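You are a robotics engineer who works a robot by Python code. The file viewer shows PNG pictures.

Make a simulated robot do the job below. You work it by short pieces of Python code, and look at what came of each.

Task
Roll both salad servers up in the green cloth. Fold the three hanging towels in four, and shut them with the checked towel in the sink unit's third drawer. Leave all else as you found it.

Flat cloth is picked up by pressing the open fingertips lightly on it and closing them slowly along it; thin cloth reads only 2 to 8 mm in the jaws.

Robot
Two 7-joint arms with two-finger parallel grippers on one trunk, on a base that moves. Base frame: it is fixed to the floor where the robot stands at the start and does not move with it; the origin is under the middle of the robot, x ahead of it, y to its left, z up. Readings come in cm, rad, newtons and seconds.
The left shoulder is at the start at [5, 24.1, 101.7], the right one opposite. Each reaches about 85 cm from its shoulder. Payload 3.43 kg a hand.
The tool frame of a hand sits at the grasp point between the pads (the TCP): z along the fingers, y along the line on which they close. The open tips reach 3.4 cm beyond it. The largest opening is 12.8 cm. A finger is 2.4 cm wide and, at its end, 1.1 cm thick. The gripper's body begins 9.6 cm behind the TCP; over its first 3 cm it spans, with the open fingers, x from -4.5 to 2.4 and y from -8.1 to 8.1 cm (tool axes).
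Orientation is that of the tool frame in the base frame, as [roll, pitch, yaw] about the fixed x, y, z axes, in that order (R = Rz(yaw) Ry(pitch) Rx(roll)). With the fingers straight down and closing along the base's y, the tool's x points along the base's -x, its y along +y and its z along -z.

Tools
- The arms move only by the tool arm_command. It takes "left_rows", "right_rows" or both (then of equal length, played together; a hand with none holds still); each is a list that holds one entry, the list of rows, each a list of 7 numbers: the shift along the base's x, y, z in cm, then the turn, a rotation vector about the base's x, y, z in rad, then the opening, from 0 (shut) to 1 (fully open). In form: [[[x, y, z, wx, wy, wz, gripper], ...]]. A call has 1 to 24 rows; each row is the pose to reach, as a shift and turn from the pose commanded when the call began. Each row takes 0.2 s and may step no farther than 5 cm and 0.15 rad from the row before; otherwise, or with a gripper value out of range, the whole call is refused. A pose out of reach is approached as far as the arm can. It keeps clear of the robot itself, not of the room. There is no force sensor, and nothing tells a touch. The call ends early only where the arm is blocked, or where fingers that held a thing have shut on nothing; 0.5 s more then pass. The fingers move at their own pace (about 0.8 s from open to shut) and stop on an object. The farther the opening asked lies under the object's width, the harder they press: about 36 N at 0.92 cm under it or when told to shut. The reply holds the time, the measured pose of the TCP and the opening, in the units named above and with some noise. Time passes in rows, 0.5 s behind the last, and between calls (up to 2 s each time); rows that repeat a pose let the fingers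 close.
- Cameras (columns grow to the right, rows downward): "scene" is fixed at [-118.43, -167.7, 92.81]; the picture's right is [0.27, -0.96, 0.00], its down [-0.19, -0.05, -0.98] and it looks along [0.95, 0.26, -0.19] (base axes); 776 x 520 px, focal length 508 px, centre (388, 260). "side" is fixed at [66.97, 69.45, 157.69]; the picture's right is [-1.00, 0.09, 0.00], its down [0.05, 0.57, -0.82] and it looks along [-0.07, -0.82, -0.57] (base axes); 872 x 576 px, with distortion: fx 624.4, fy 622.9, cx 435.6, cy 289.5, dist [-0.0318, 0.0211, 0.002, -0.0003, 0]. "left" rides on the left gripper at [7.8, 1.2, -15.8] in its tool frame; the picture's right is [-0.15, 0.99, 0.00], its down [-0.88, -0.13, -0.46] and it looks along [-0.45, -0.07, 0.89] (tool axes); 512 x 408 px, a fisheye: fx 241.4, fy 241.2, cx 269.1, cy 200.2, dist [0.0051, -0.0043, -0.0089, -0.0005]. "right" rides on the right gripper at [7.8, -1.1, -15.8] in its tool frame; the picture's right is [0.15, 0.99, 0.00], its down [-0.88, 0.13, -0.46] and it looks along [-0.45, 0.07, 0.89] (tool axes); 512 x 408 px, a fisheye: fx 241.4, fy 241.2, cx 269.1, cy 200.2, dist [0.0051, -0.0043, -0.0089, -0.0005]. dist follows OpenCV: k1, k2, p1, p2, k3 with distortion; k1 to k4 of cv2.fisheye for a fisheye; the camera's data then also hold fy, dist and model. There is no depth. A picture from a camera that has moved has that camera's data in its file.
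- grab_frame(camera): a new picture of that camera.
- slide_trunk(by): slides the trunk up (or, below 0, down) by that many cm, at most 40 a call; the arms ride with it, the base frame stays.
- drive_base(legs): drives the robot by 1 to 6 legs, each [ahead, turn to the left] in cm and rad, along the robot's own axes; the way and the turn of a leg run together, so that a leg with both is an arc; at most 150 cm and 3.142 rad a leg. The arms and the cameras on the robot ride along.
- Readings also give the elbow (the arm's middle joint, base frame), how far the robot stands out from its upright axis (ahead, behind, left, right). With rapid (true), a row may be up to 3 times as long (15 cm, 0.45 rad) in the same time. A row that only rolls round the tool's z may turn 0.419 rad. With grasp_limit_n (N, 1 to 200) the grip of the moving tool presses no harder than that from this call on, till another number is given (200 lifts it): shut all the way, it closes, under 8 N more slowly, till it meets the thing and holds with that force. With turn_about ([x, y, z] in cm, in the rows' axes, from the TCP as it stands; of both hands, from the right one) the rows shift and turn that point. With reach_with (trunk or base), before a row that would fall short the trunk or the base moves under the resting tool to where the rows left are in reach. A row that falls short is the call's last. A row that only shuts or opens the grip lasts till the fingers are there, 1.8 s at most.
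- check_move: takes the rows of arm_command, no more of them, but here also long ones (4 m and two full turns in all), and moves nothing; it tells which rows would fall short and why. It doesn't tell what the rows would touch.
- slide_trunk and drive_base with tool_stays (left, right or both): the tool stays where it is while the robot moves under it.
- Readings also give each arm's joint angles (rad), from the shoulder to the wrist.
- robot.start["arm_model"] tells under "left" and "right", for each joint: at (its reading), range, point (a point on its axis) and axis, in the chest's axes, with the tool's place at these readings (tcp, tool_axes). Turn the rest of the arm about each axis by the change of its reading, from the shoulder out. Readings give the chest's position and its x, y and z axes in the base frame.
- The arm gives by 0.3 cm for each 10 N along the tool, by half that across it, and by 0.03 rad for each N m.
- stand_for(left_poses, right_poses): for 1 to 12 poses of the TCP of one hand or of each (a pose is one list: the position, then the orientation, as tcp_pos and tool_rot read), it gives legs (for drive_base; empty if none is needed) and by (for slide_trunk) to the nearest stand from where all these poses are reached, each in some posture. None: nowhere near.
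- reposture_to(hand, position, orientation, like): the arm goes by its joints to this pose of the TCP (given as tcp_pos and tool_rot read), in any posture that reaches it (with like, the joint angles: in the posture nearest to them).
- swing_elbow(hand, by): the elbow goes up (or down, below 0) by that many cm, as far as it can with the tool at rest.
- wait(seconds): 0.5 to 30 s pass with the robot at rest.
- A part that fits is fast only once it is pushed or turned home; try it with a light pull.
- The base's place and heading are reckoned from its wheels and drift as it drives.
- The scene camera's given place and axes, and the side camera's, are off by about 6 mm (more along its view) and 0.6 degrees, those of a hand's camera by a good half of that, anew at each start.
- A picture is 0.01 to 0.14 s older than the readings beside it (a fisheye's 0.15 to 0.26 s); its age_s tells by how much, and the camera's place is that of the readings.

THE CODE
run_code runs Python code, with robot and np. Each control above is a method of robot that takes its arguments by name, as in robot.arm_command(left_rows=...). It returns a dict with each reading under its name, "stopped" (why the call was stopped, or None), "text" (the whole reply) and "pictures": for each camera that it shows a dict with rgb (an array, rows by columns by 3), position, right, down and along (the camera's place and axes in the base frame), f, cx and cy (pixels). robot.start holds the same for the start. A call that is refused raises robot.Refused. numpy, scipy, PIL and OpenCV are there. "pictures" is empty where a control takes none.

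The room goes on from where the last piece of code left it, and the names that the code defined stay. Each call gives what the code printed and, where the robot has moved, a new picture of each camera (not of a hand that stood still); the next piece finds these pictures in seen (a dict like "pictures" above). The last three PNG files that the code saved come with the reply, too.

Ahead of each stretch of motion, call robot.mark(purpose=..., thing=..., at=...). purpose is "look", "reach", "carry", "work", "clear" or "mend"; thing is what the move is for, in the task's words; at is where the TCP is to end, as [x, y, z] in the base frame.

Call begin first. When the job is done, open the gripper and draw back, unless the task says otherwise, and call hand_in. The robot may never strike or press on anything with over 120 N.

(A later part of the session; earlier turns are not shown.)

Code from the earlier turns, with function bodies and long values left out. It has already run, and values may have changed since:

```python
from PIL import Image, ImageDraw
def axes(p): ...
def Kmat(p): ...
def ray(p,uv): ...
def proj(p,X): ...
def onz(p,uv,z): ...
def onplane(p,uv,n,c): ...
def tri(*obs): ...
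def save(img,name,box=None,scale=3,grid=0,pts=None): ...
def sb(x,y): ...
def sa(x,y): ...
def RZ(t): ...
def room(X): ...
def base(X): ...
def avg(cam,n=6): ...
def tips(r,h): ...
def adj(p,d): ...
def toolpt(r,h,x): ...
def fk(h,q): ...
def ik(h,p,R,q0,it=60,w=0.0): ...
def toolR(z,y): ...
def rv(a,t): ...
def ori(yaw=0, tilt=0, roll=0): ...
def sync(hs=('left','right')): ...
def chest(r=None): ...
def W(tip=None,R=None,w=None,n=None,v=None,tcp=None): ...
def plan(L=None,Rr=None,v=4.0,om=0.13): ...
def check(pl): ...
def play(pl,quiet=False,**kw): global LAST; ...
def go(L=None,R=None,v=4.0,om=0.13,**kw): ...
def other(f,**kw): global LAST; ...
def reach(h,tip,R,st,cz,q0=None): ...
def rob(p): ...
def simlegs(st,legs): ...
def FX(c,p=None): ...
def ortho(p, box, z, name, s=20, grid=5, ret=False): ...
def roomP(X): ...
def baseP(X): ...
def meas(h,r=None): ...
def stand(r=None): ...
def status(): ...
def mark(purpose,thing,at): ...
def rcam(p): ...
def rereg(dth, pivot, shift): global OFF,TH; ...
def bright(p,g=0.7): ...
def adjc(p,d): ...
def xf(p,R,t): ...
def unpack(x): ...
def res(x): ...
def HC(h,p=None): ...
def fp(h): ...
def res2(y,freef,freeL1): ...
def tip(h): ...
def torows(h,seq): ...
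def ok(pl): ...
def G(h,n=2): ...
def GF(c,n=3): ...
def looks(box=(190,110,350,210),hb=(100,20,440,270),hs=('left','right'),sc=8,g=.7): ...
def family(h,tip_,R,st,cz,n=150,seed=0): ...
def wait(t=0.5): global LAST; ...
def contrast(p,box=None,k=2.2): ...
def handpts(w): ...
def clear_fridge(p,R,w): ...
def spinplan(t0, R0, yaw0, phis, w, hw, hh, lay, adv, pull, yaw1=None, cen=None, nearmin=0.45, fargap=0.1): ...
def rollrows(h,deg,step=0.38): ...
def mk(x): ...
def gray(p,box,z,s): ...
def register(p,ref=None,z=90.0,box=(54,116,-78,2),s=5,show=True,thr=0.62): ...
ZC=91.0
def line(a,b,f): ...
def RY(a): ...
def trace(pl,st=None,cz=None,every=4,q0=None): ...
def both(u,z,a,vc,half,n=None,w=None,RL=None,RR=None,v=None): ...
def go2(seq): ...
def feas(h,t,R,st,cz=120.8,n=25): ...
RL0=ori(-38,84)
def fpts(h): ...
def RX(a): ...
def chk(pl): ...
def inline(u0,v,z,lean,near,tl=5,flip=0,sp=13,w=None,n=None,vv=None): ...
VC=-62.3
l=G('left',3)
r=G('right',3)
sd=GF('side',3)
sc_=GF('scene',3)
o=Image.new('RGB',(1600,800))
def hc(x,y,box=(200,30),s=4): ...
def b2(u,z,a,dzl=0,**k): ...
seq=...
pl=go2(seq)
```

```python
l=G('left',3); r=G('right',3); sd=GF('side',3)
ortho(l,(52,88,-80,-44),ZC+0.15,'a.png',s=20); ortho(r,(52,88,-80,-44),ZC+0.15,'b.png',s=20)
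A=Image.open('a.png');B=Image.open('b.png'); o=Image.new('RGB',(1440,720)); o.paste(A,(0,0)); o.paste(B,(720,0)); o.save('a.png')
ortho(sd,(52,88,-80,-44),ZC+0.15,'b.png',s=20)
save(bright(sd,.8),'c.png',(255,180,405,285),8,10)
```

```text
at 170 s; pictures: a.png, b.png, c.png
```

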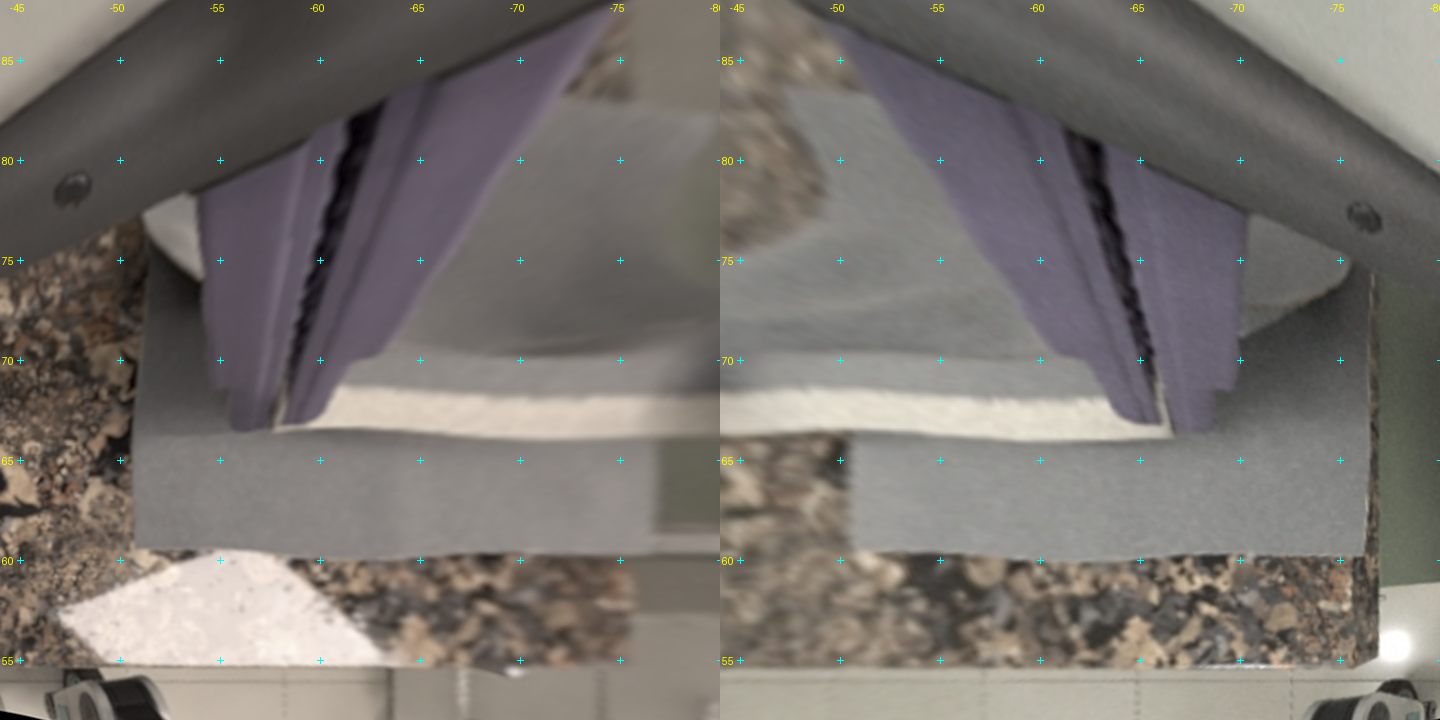

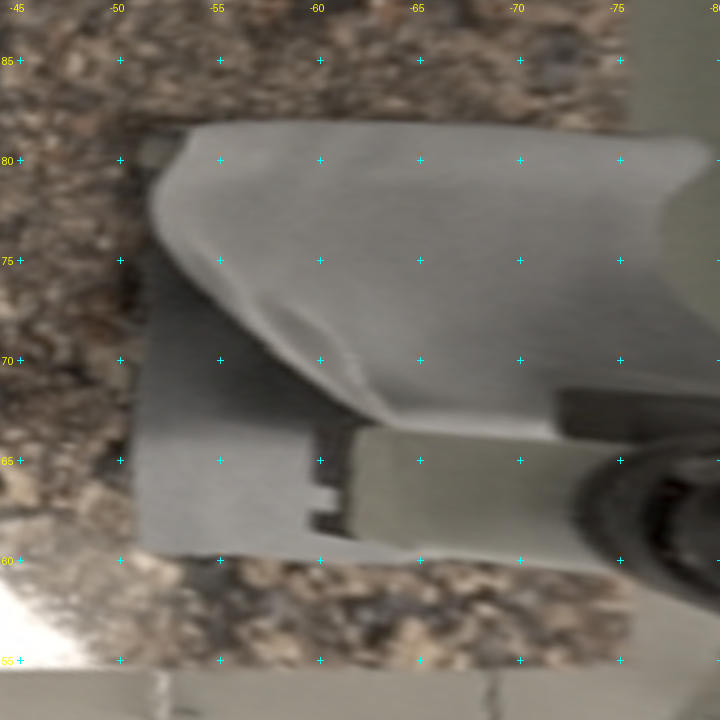

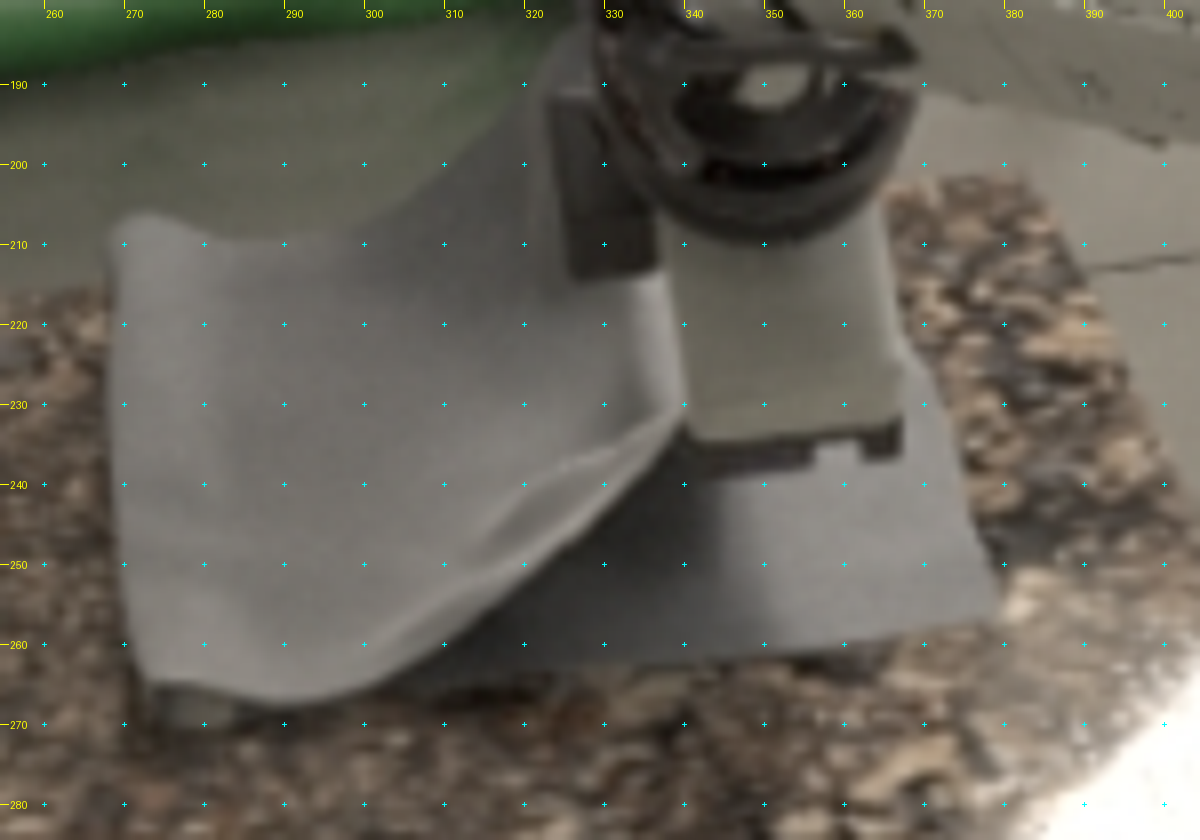

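```python
VC=-63.5
mark('work','grey hanging towel',(62,-63.5,93))
pl=go2([both(63.3,94.2,86,VC,9.15,n=2),both(61.9,93.0,86,VC,9.15,n=2),(W(n=1),W(n=1))]); ok(pl); play(pl)
def two(box=(52,88,-80,-44),z=ZC+0.15,name='a.png',s=20):
    ortho(G('left',3),box,z,'_l.png',s=s); ortho(G('right',3),box,z,'_r.png',s=s)
    A=Image.open('_l.png').copy();B=Image.open('_r.png').copy(); o=Image.new('RGB',(A.width*2,A.height)); o.paste(A,(0,0)); o.paste(B,(A.width,0)); o.save(name)
    import os; os.remove('_l.png'); os.remove('_r.png')
two()
save(bright(GF('side'),.8),'c.png',(255,180,405,285),8,10)
```

```text
5 rows: every row is in reach
left tip [ 61.84 -54.4   93.05] err [-0.06 -0.03  0.04] rot err [-0.005, -0.0, 0.002] w 0.19 q [ 1.52  0.86 -1.73  2.    1.94 -0.9   0.77] elbow [ 46. -13. 119.]
right tip [ 61.82 -72.67  92.94] err [-0.06 -0.02 -0.06] rot err [0.002, 0.002, 0.005] w 0.19 q [ 1.55  1.34 -1.84  2.2   1.99 -0.82  0.64] elbow [  46. -114.  120.]
t 170.7 stand [25.619, -62.76, 0.125] chest z 120.69 out [46.0, 28.0, 52.0, 60.0] stopped None
at 171 s; pictures: scene, right, left, side, a.png, c.png
```

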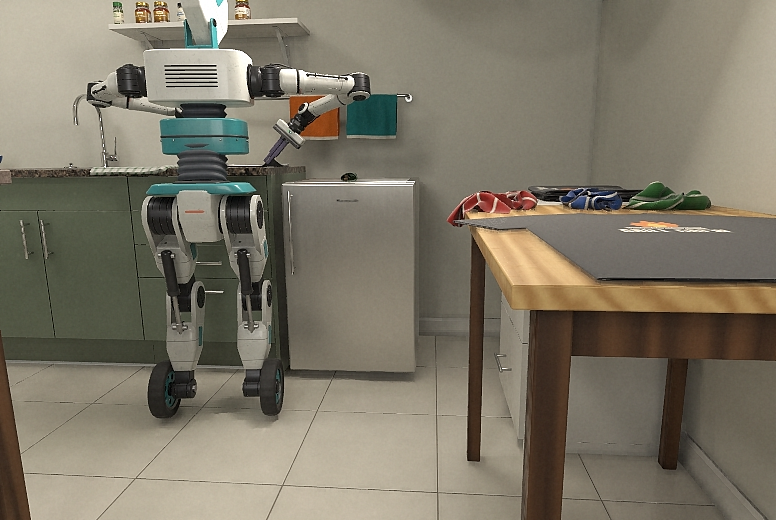

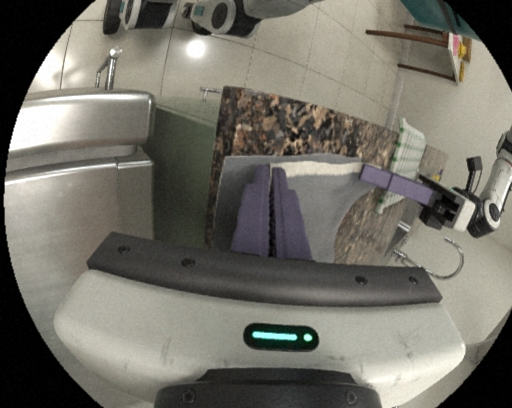

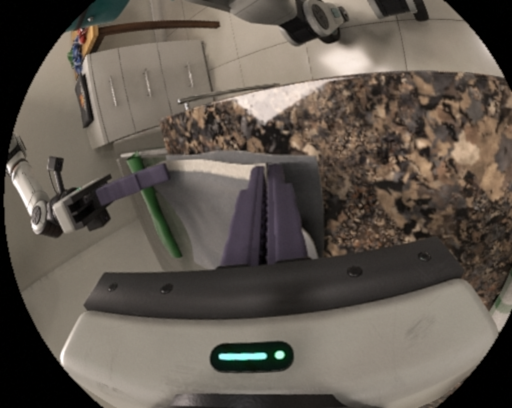

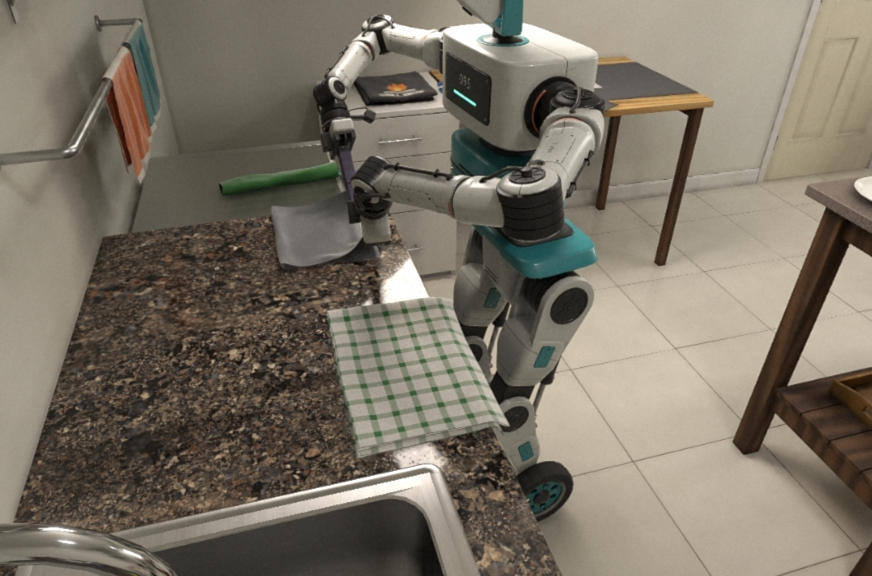

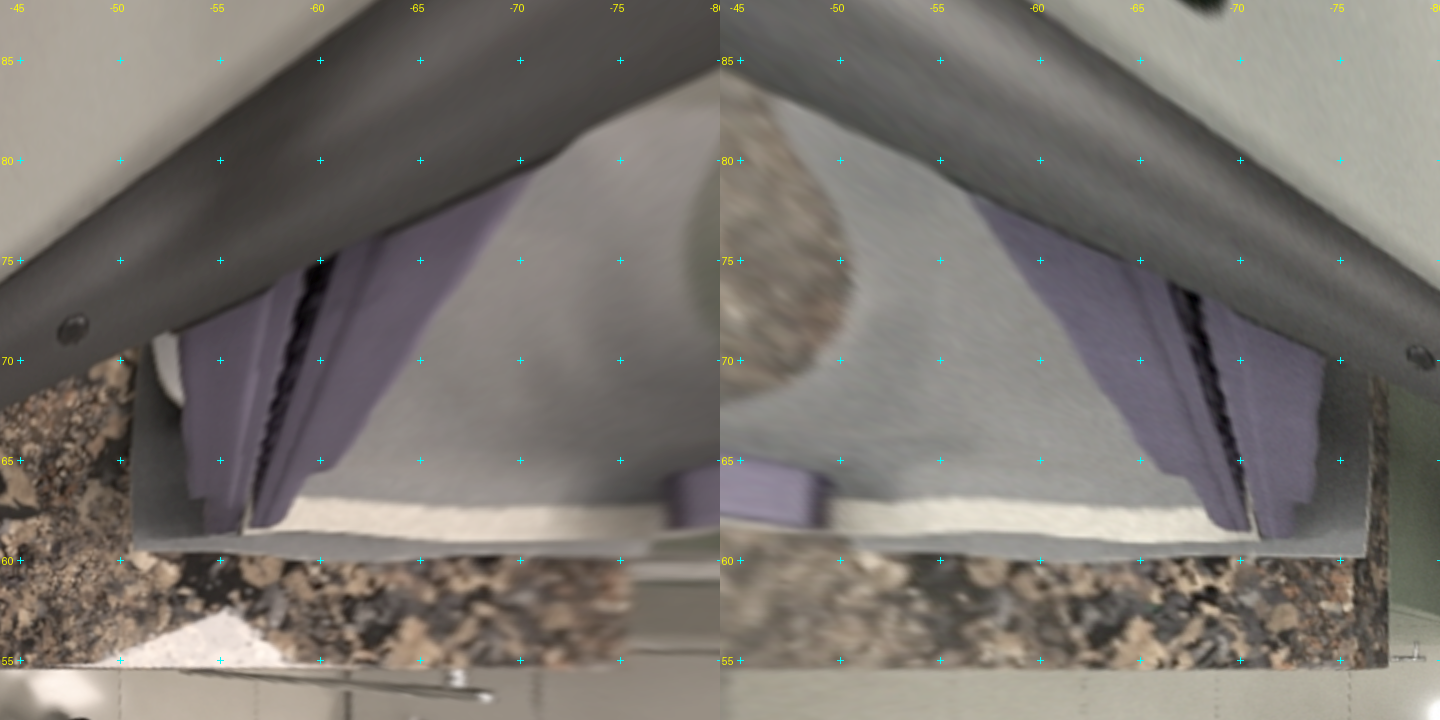

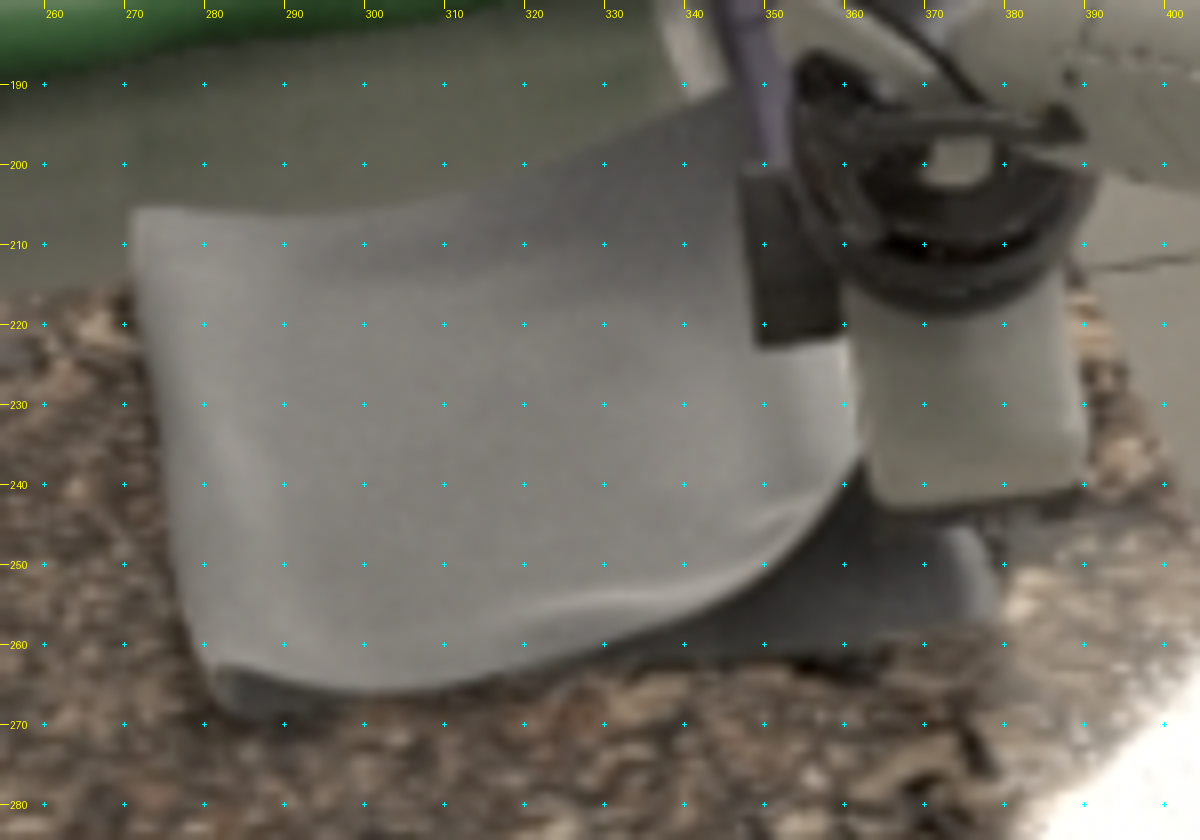

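```python
mark('clear','grey hanging towel',(62,-63.5,96))
pl=go2([both(61.9,93.1,86,VC,9.15,n=3,w=1.8),both(61.9,95.5,86,VC,14.2,n=3,w=2.2)]); play(pl,quiet=True)
mark('reach','grey hanging towel',(71,-63.5,95))
seq=[(W((63,VC+13,99),ori(0,3,-30),w=4),W((75,VC-13,99),ori(0,-3,30),w=4)),inline(60.4,VC,95,0,'left',6,w=4),(W(n=1),W(n=1))]
pl=go2(seq); ok(pl); play(pl)
two(box=(54,88,-80,-46))
ortho(GF('side'),(54,88,-80,-46),ZC+0.3,'b.png',s=20)
```

```text
10 rows: every row is in reach
left tip [ 64.34 -63.51  95.02] err [-0.06 -0.01  0.02] rot err [-0.0, 0.002, 0.0] w 3.98 q [ 1.86  0.05 -1.81  1.73  1.72 -1.31  1.51] elbow [ 57. -35. 129.]
right tip [ 77.39 -63.52  94.95] err [ 0.   -0.04 -0.05] rot err [0.006, 0.003, 0.001] w 3.98 q [ 1.76  0.27 -1.86  1.24  1.92 -1.46  1.04] elbow [ 64. -88. 126.]
t 176.0 stand [25.619, -62.76, 0.125] chest z 120.75 out [59.0, 28.0, 30.0, 38.0] stopped None
at 176 s; pictures: scene, right, left, side, a.png, b.png
```

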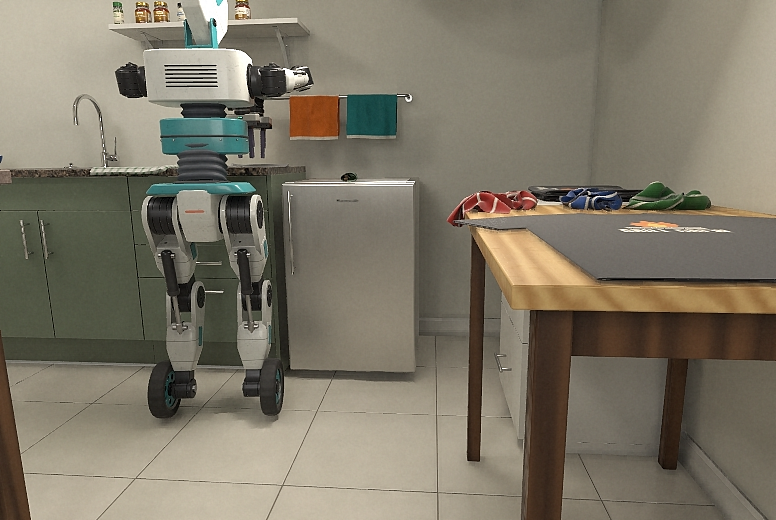

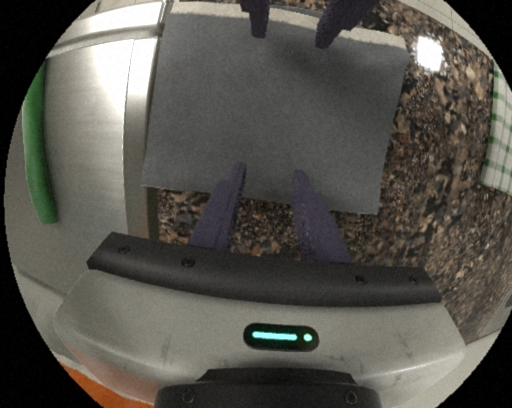

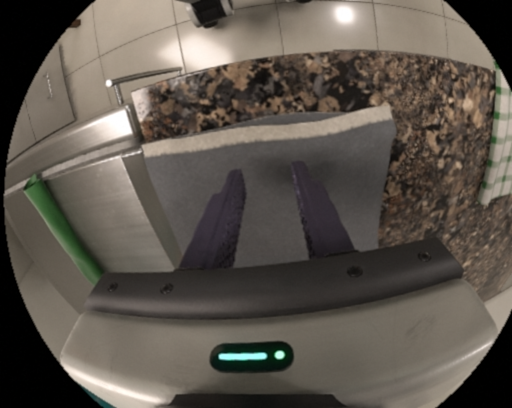

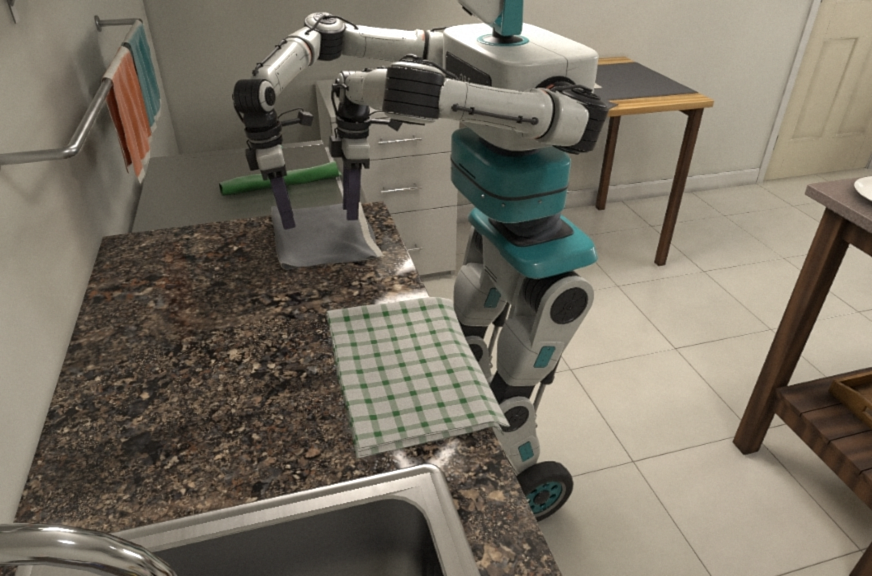

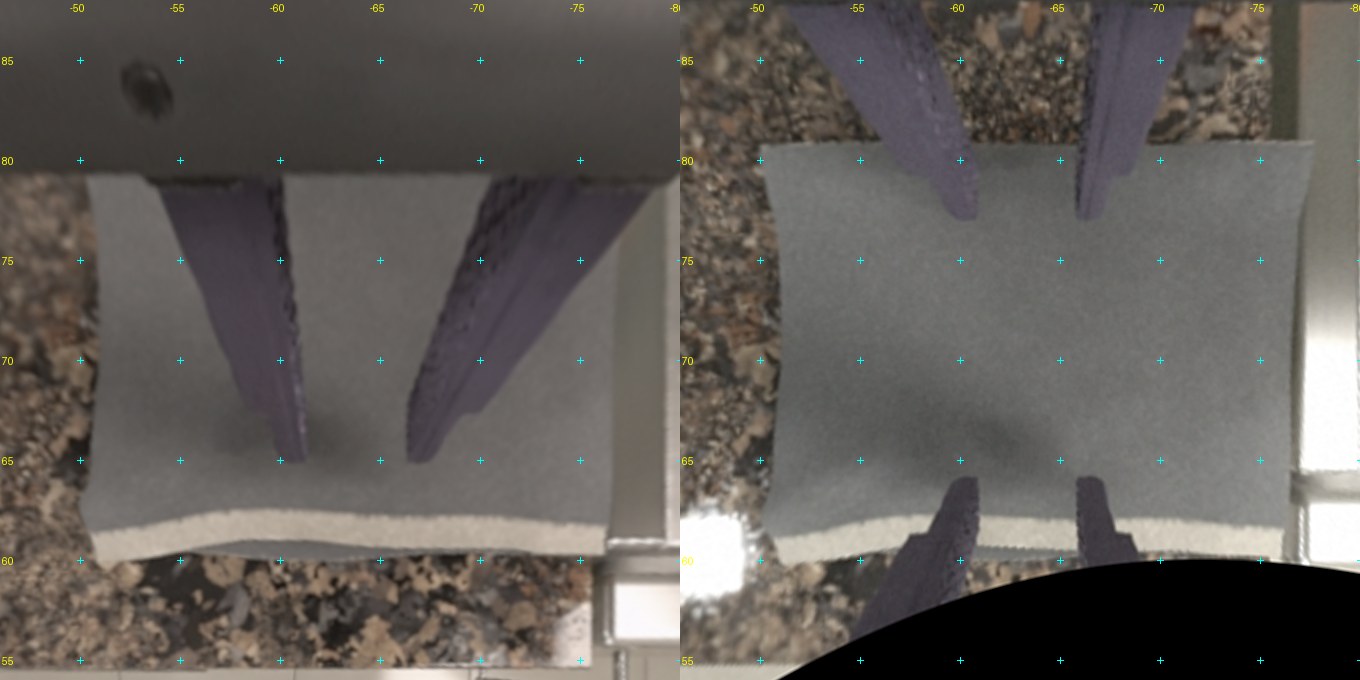

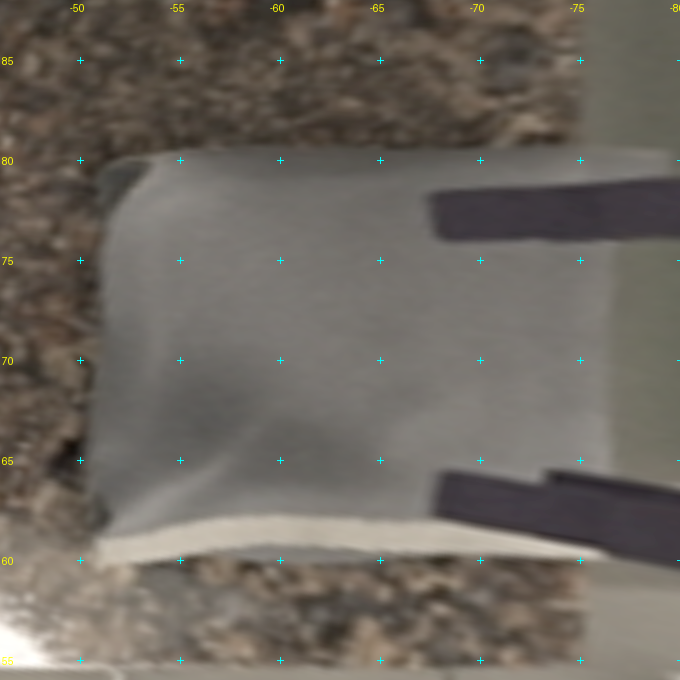

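```python
VC=-63.7
mark('reach','grey hanging towel',(70.5,-63.7,91))
pl=go2([inline(60,VC,92,0,'left',6,sp=12.8,n=2),inline(60,VC,91.1,0,'left',6,sp=12.8,n=2),(W(n=1),W(n=1))]); play(pl)
```

```text
left tip [ 63.98 -63.69  91.35] err [-0.02  0.01  0.25] rot err [-0.002, -0.0, 0.0] w 3.98 q [ 1.81  0.03 -1.88  1.74  1.66 -1.23  1.55] elbow [ 58. -35. 128.]
right tip [ 76.8  -63.69  91.32] err [ 0.01 -0.01  0.22] rot err [0.007, 0.001, 0.001] w 3.98 q [ 1.72  0.27 -1.91  1.28  1.9  -1.38  1.05] elbow [ 64. -89. 125.]
t 177.0 stand [25.619, -62.76, 0.125] chest z 120.77 out [59.0, 28.0, 30.0, 38.0] stopped None
at 177 s; pictures: scene, right, left, side
```

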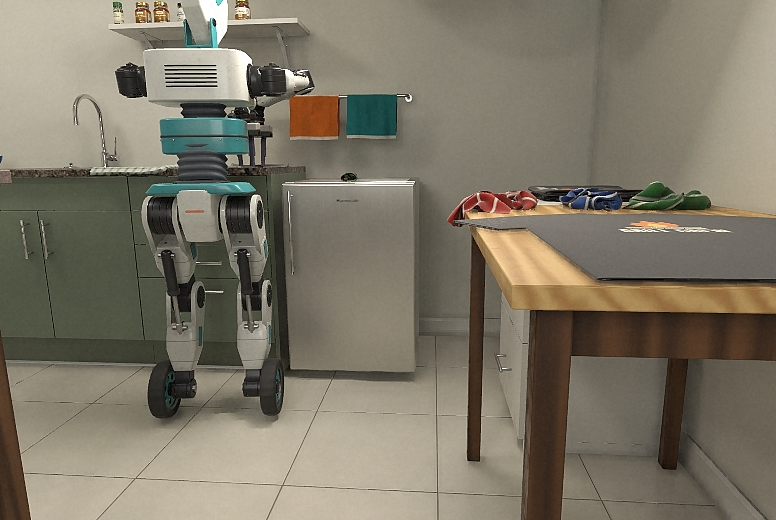

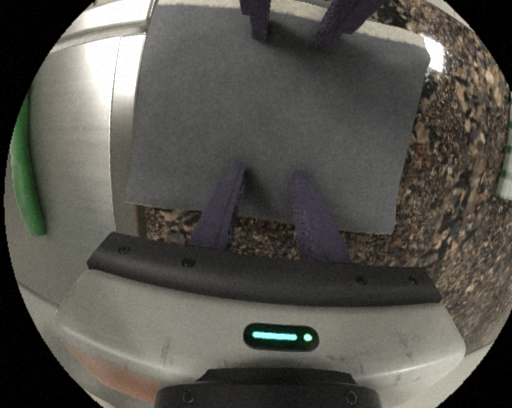

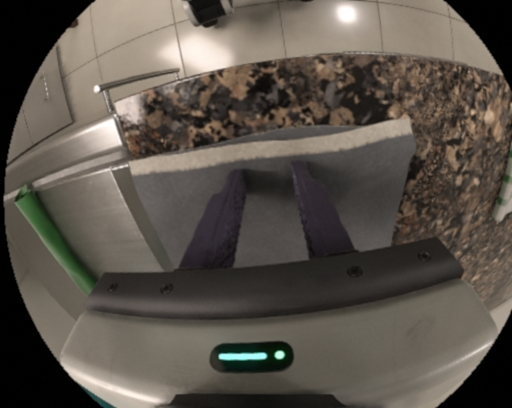

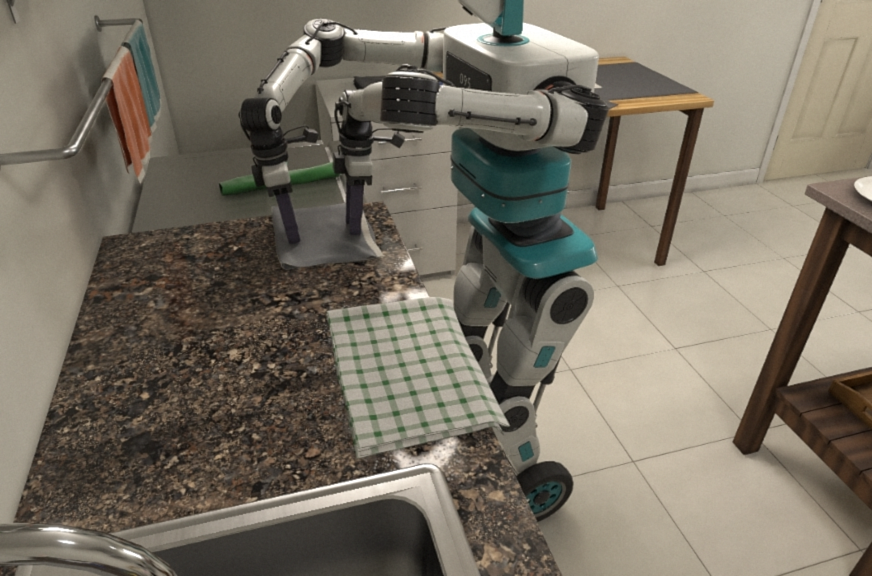

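```python
pl=go2([(W(w=0,n=8),W(w=0,n=8)),(W(n=2),W(n=2))]); play(pl)
two(box=(54,88,-80,-46))
save(bright(GF('side'),.8),'c.png',(255,180,405,285),8,10)
```

```text
left tip [ 64.02 -63.71  91.35] err [ 0.01 -0.01  0.25] rot err [0.0, -0.003, 0.003] w 0.22 q [ 1.81  0.03 -1.88  1.74  1.66 -1.24  1.56] elbow [ 58. -35. 127.]
right tip [ 76.76 -63.65  91.31] err [-0.04  0.05  0.21] rot err [0.002, 0.0, 0.0] w 0.22 q [ 1.72  0.27 -1.91  1.28  1.9  -1.39  1.06] elbow [ 64. -89. 125.]
t 185.6 stand [25.619, -62.76, 0.125] chest z 120.75 out [59.0, 28.0, 30.0, 38.0] stopped None
at 186 s; pictures: scene, right, left, side, a.png, c.png
```

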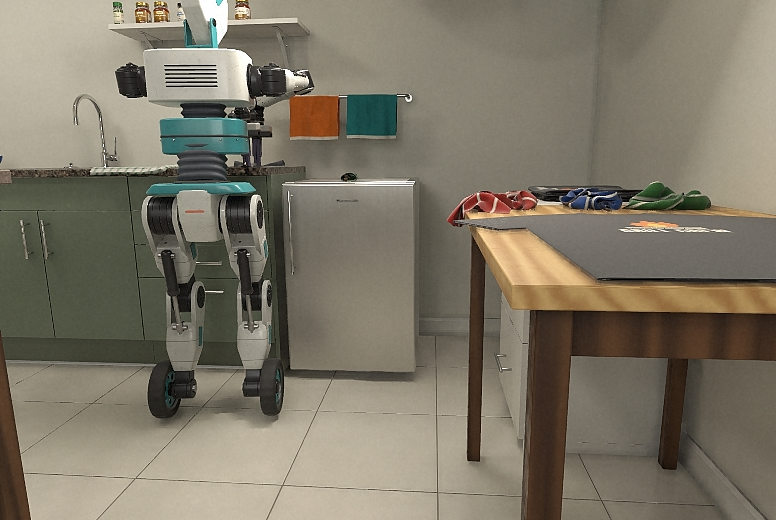

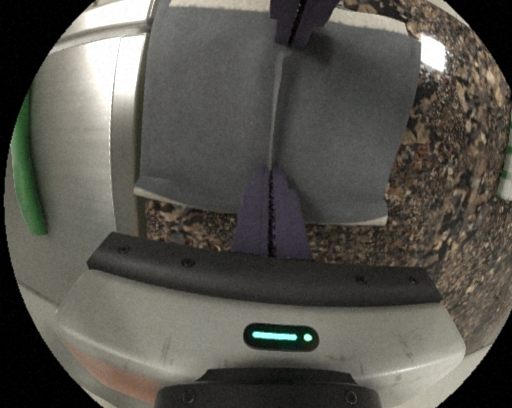

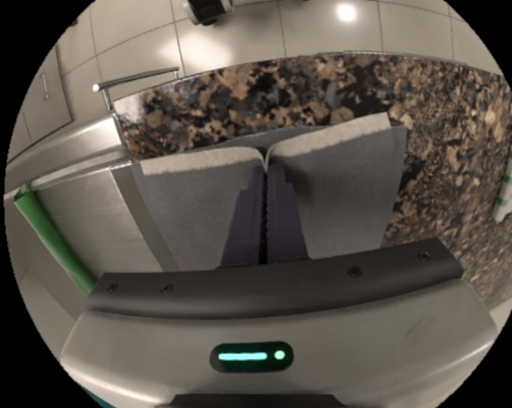

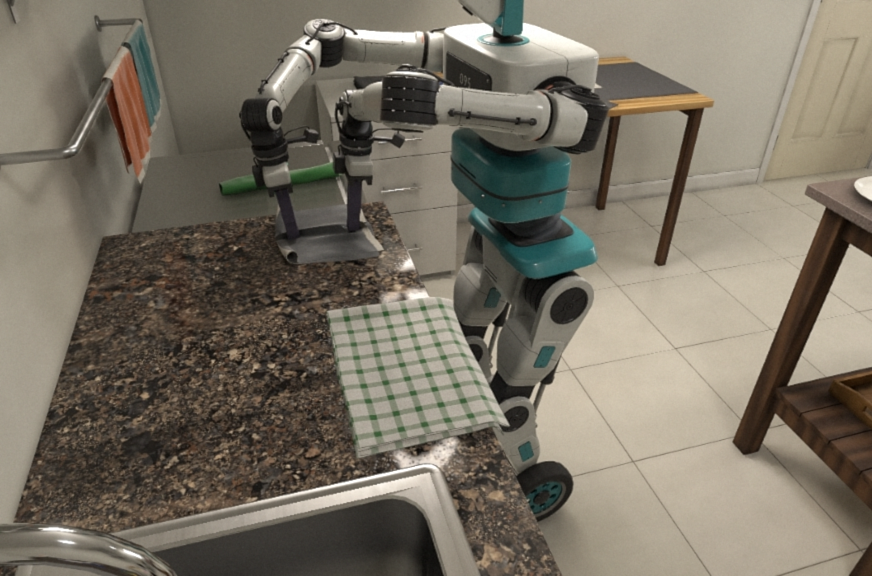

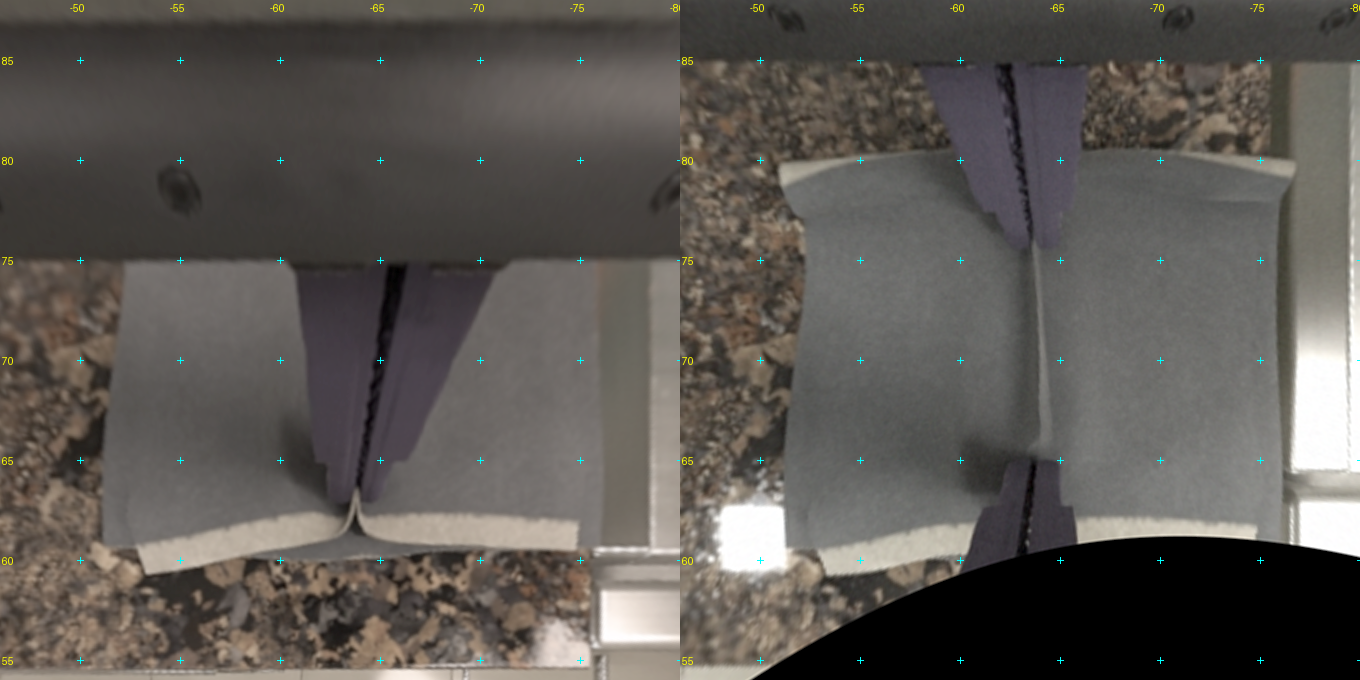

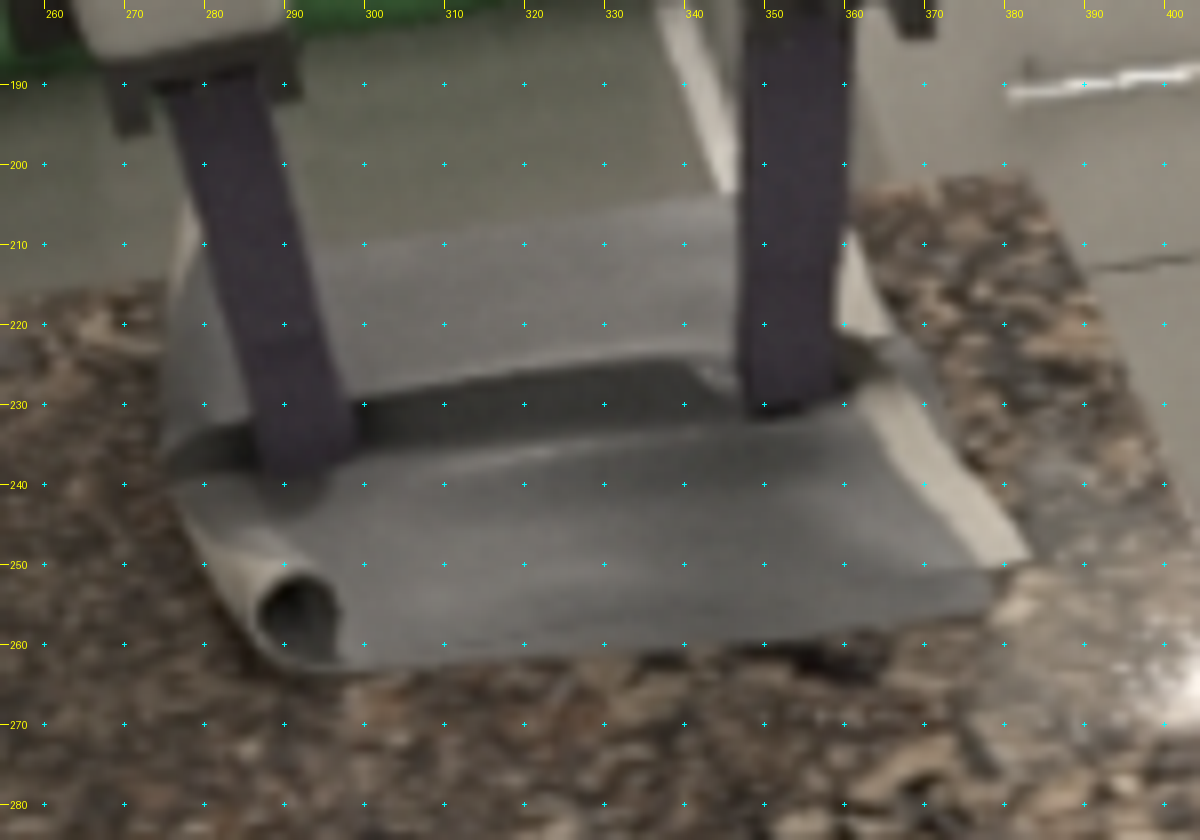

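```python
mark('mend','grey hanging towel',(70.5,-63.7,93))
seq=[inline(60.3,VC,91.7,0,'left',6,sp=12.8,n=1),inline(60.7,VC,91.7,0,'left',6,sp=12.8,n=1),inline(60.7,VC,91.2,0,'left',6,sp=12.8,n=1),(W(w=4,n=6),W(w=4,n=6)),(W(n=1),W(n=1)),
     (W((64,VC,93),ori(0,7),n=1),W((78,VC,93.5),ori(0,-7),n=1)),(W((61.6,VC,93),ori(0,8),n=2),W((79.6,VC,94),ori(0,-8),n=2)),(W(n=1),W(n=1))]
pl=go2(seq); play(pl)
two(box=(54,88,-80,-46))
save(bright(GF('side'),.8),'c.png',(255,180,405,285),8,10)
```

```text
left tip [ 61.56 -63.68  93.02] err [-0.05  0.02  0.02] rot err [0.002, -0.003, -0.004] w 3.98 q [ 1.86  0.04 -1.85  1.86  1.63 -1.26  1.66] elbow [ 57. -35. 129.]
right tip [ 79.58 -63.68  93.99] err [-0.01 -0.01 -0.01] rot err [0.009, 0.001, 0.0] w 3.96 q [ 1.72  0.21 -1.85  1.06  1.94 -1.5   0.92] elbow [ 64. -87. 125.]
t 189.7 stand [25.619, -62.76, 0.125] chest z 120.75 out [62.0, 28.0, 30.0, 36.0] stopped None
at 190 s; pictures: scene, right, left, side, a.png, c.png
```

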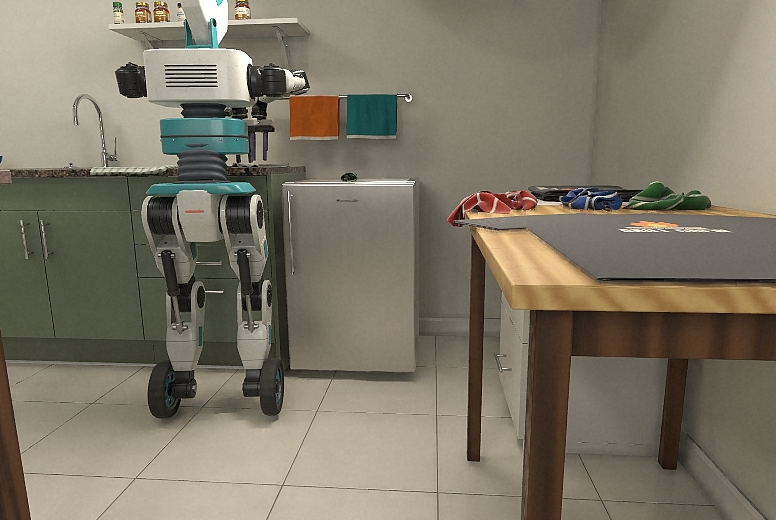

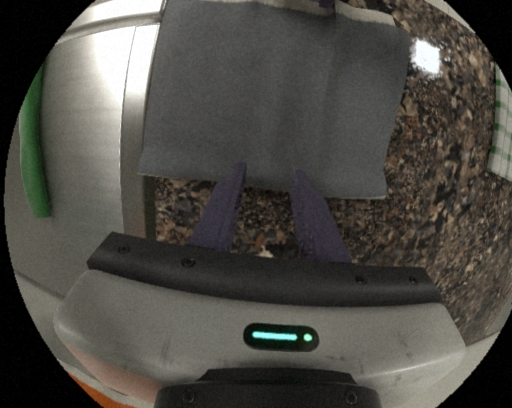

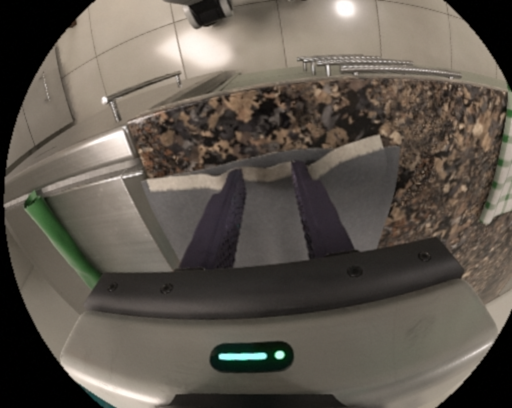

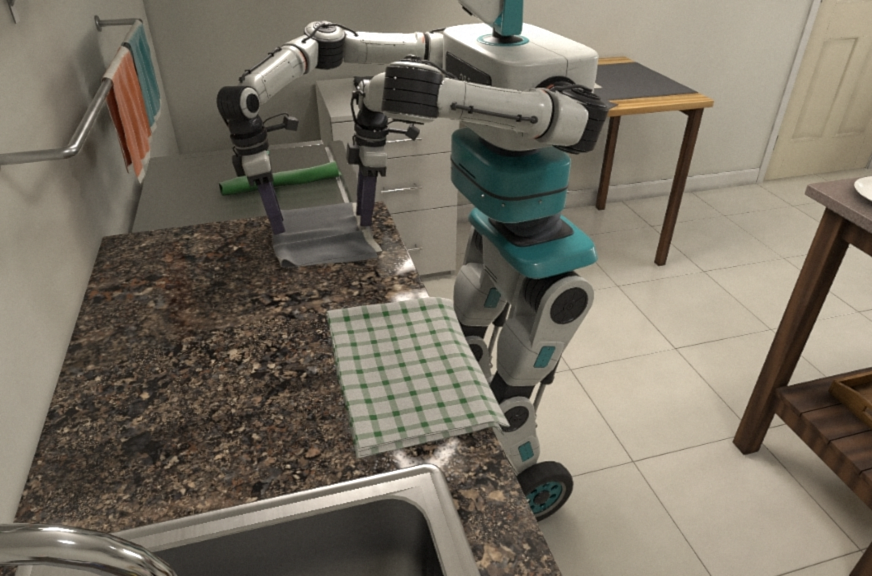

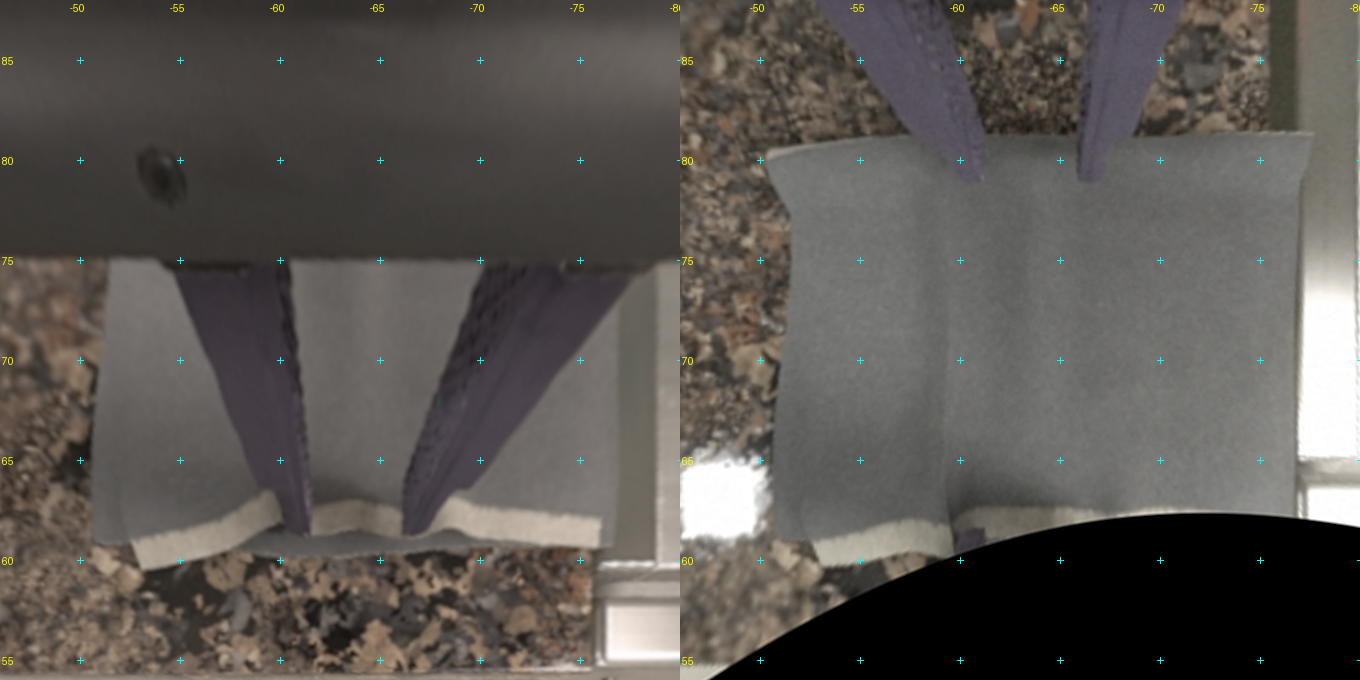

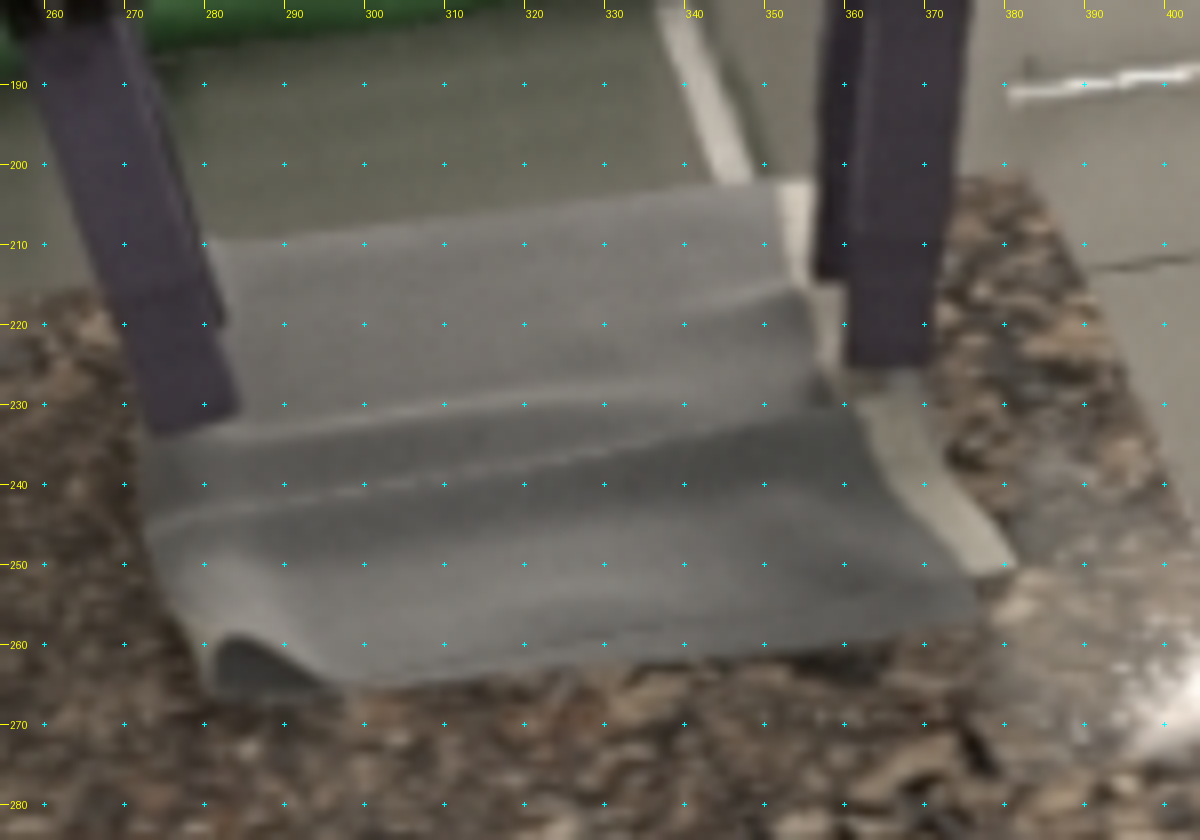

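```python
VC=-63.8
mark('reach','grey hanging towel',(70.5,-63.8,91))
seq=[(W((61.75,VC,91.8),n=1),W((79.6,VC,92),n=1)),(W((61.75,VC,91.05),n=2),W((79.6,VC,91.15),n=2)),(W(n=1),W(n=1))]
play(go2(seq))
play(go2([(W(w=0,n=8),W(w=0,n=8)),(W(n=2),W(n=2))]))
two(box=(54,88,-80,-46))
save(bright(GF('side'),.8),'c.png',(255,180,405,285),8,10)
```

```text
left tip [ 61.75 -63.84  91.33] err [-0.01 -0.04  0.28] rot err [0.0, -0.003, -0.004] w 3.98 q [ 1.83  0.02 -1.89  1.84  1.6  -1.22  1.67] elbow [ 57. -36. 128.]
right tip [ 79.56 -63.76  91.33] err [-0.05  0.01  0.18] rot err [0.007, -0.004, -0.001] w 3.96 q [ 1.69  0.21 -1.9   1.06  1.94 -1.44  0.92] elbow [ 64. -87. 124.]
t 190.5 stand [25.619, -62.76, 0.125] chest z 120.8 out [62.0, 28.0, 30.0, 36.0] stopped None
left tip [ 61.83 -63.84  91.33] err [ 0.05 -0.04  0.27] rot err [0.002, -0.008, -0.004] w 0.24 q [ 1.83  0.02 -1.88  1.84  1.6  -1.22  1.67] elbow [ 57. -36. 128.]
right tip [ 79.46 -63.74  91.34] err [-0.13  0.04  0.18] rot err [0.006, 0.005, -0.003] w 0.22 q [ 1.68  0.2  -1.89  1.06  1.94 -1.45  0.92] elbow [ 64. -87. 124.]
t 199.4 stand [25.619, -62.76, 0.125] chest z 120.78 out [62.0, 28.0, 30.0, 36.0] stopped None
at 199 s; pictures: scene, right, left, side, a.png, c.png
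```

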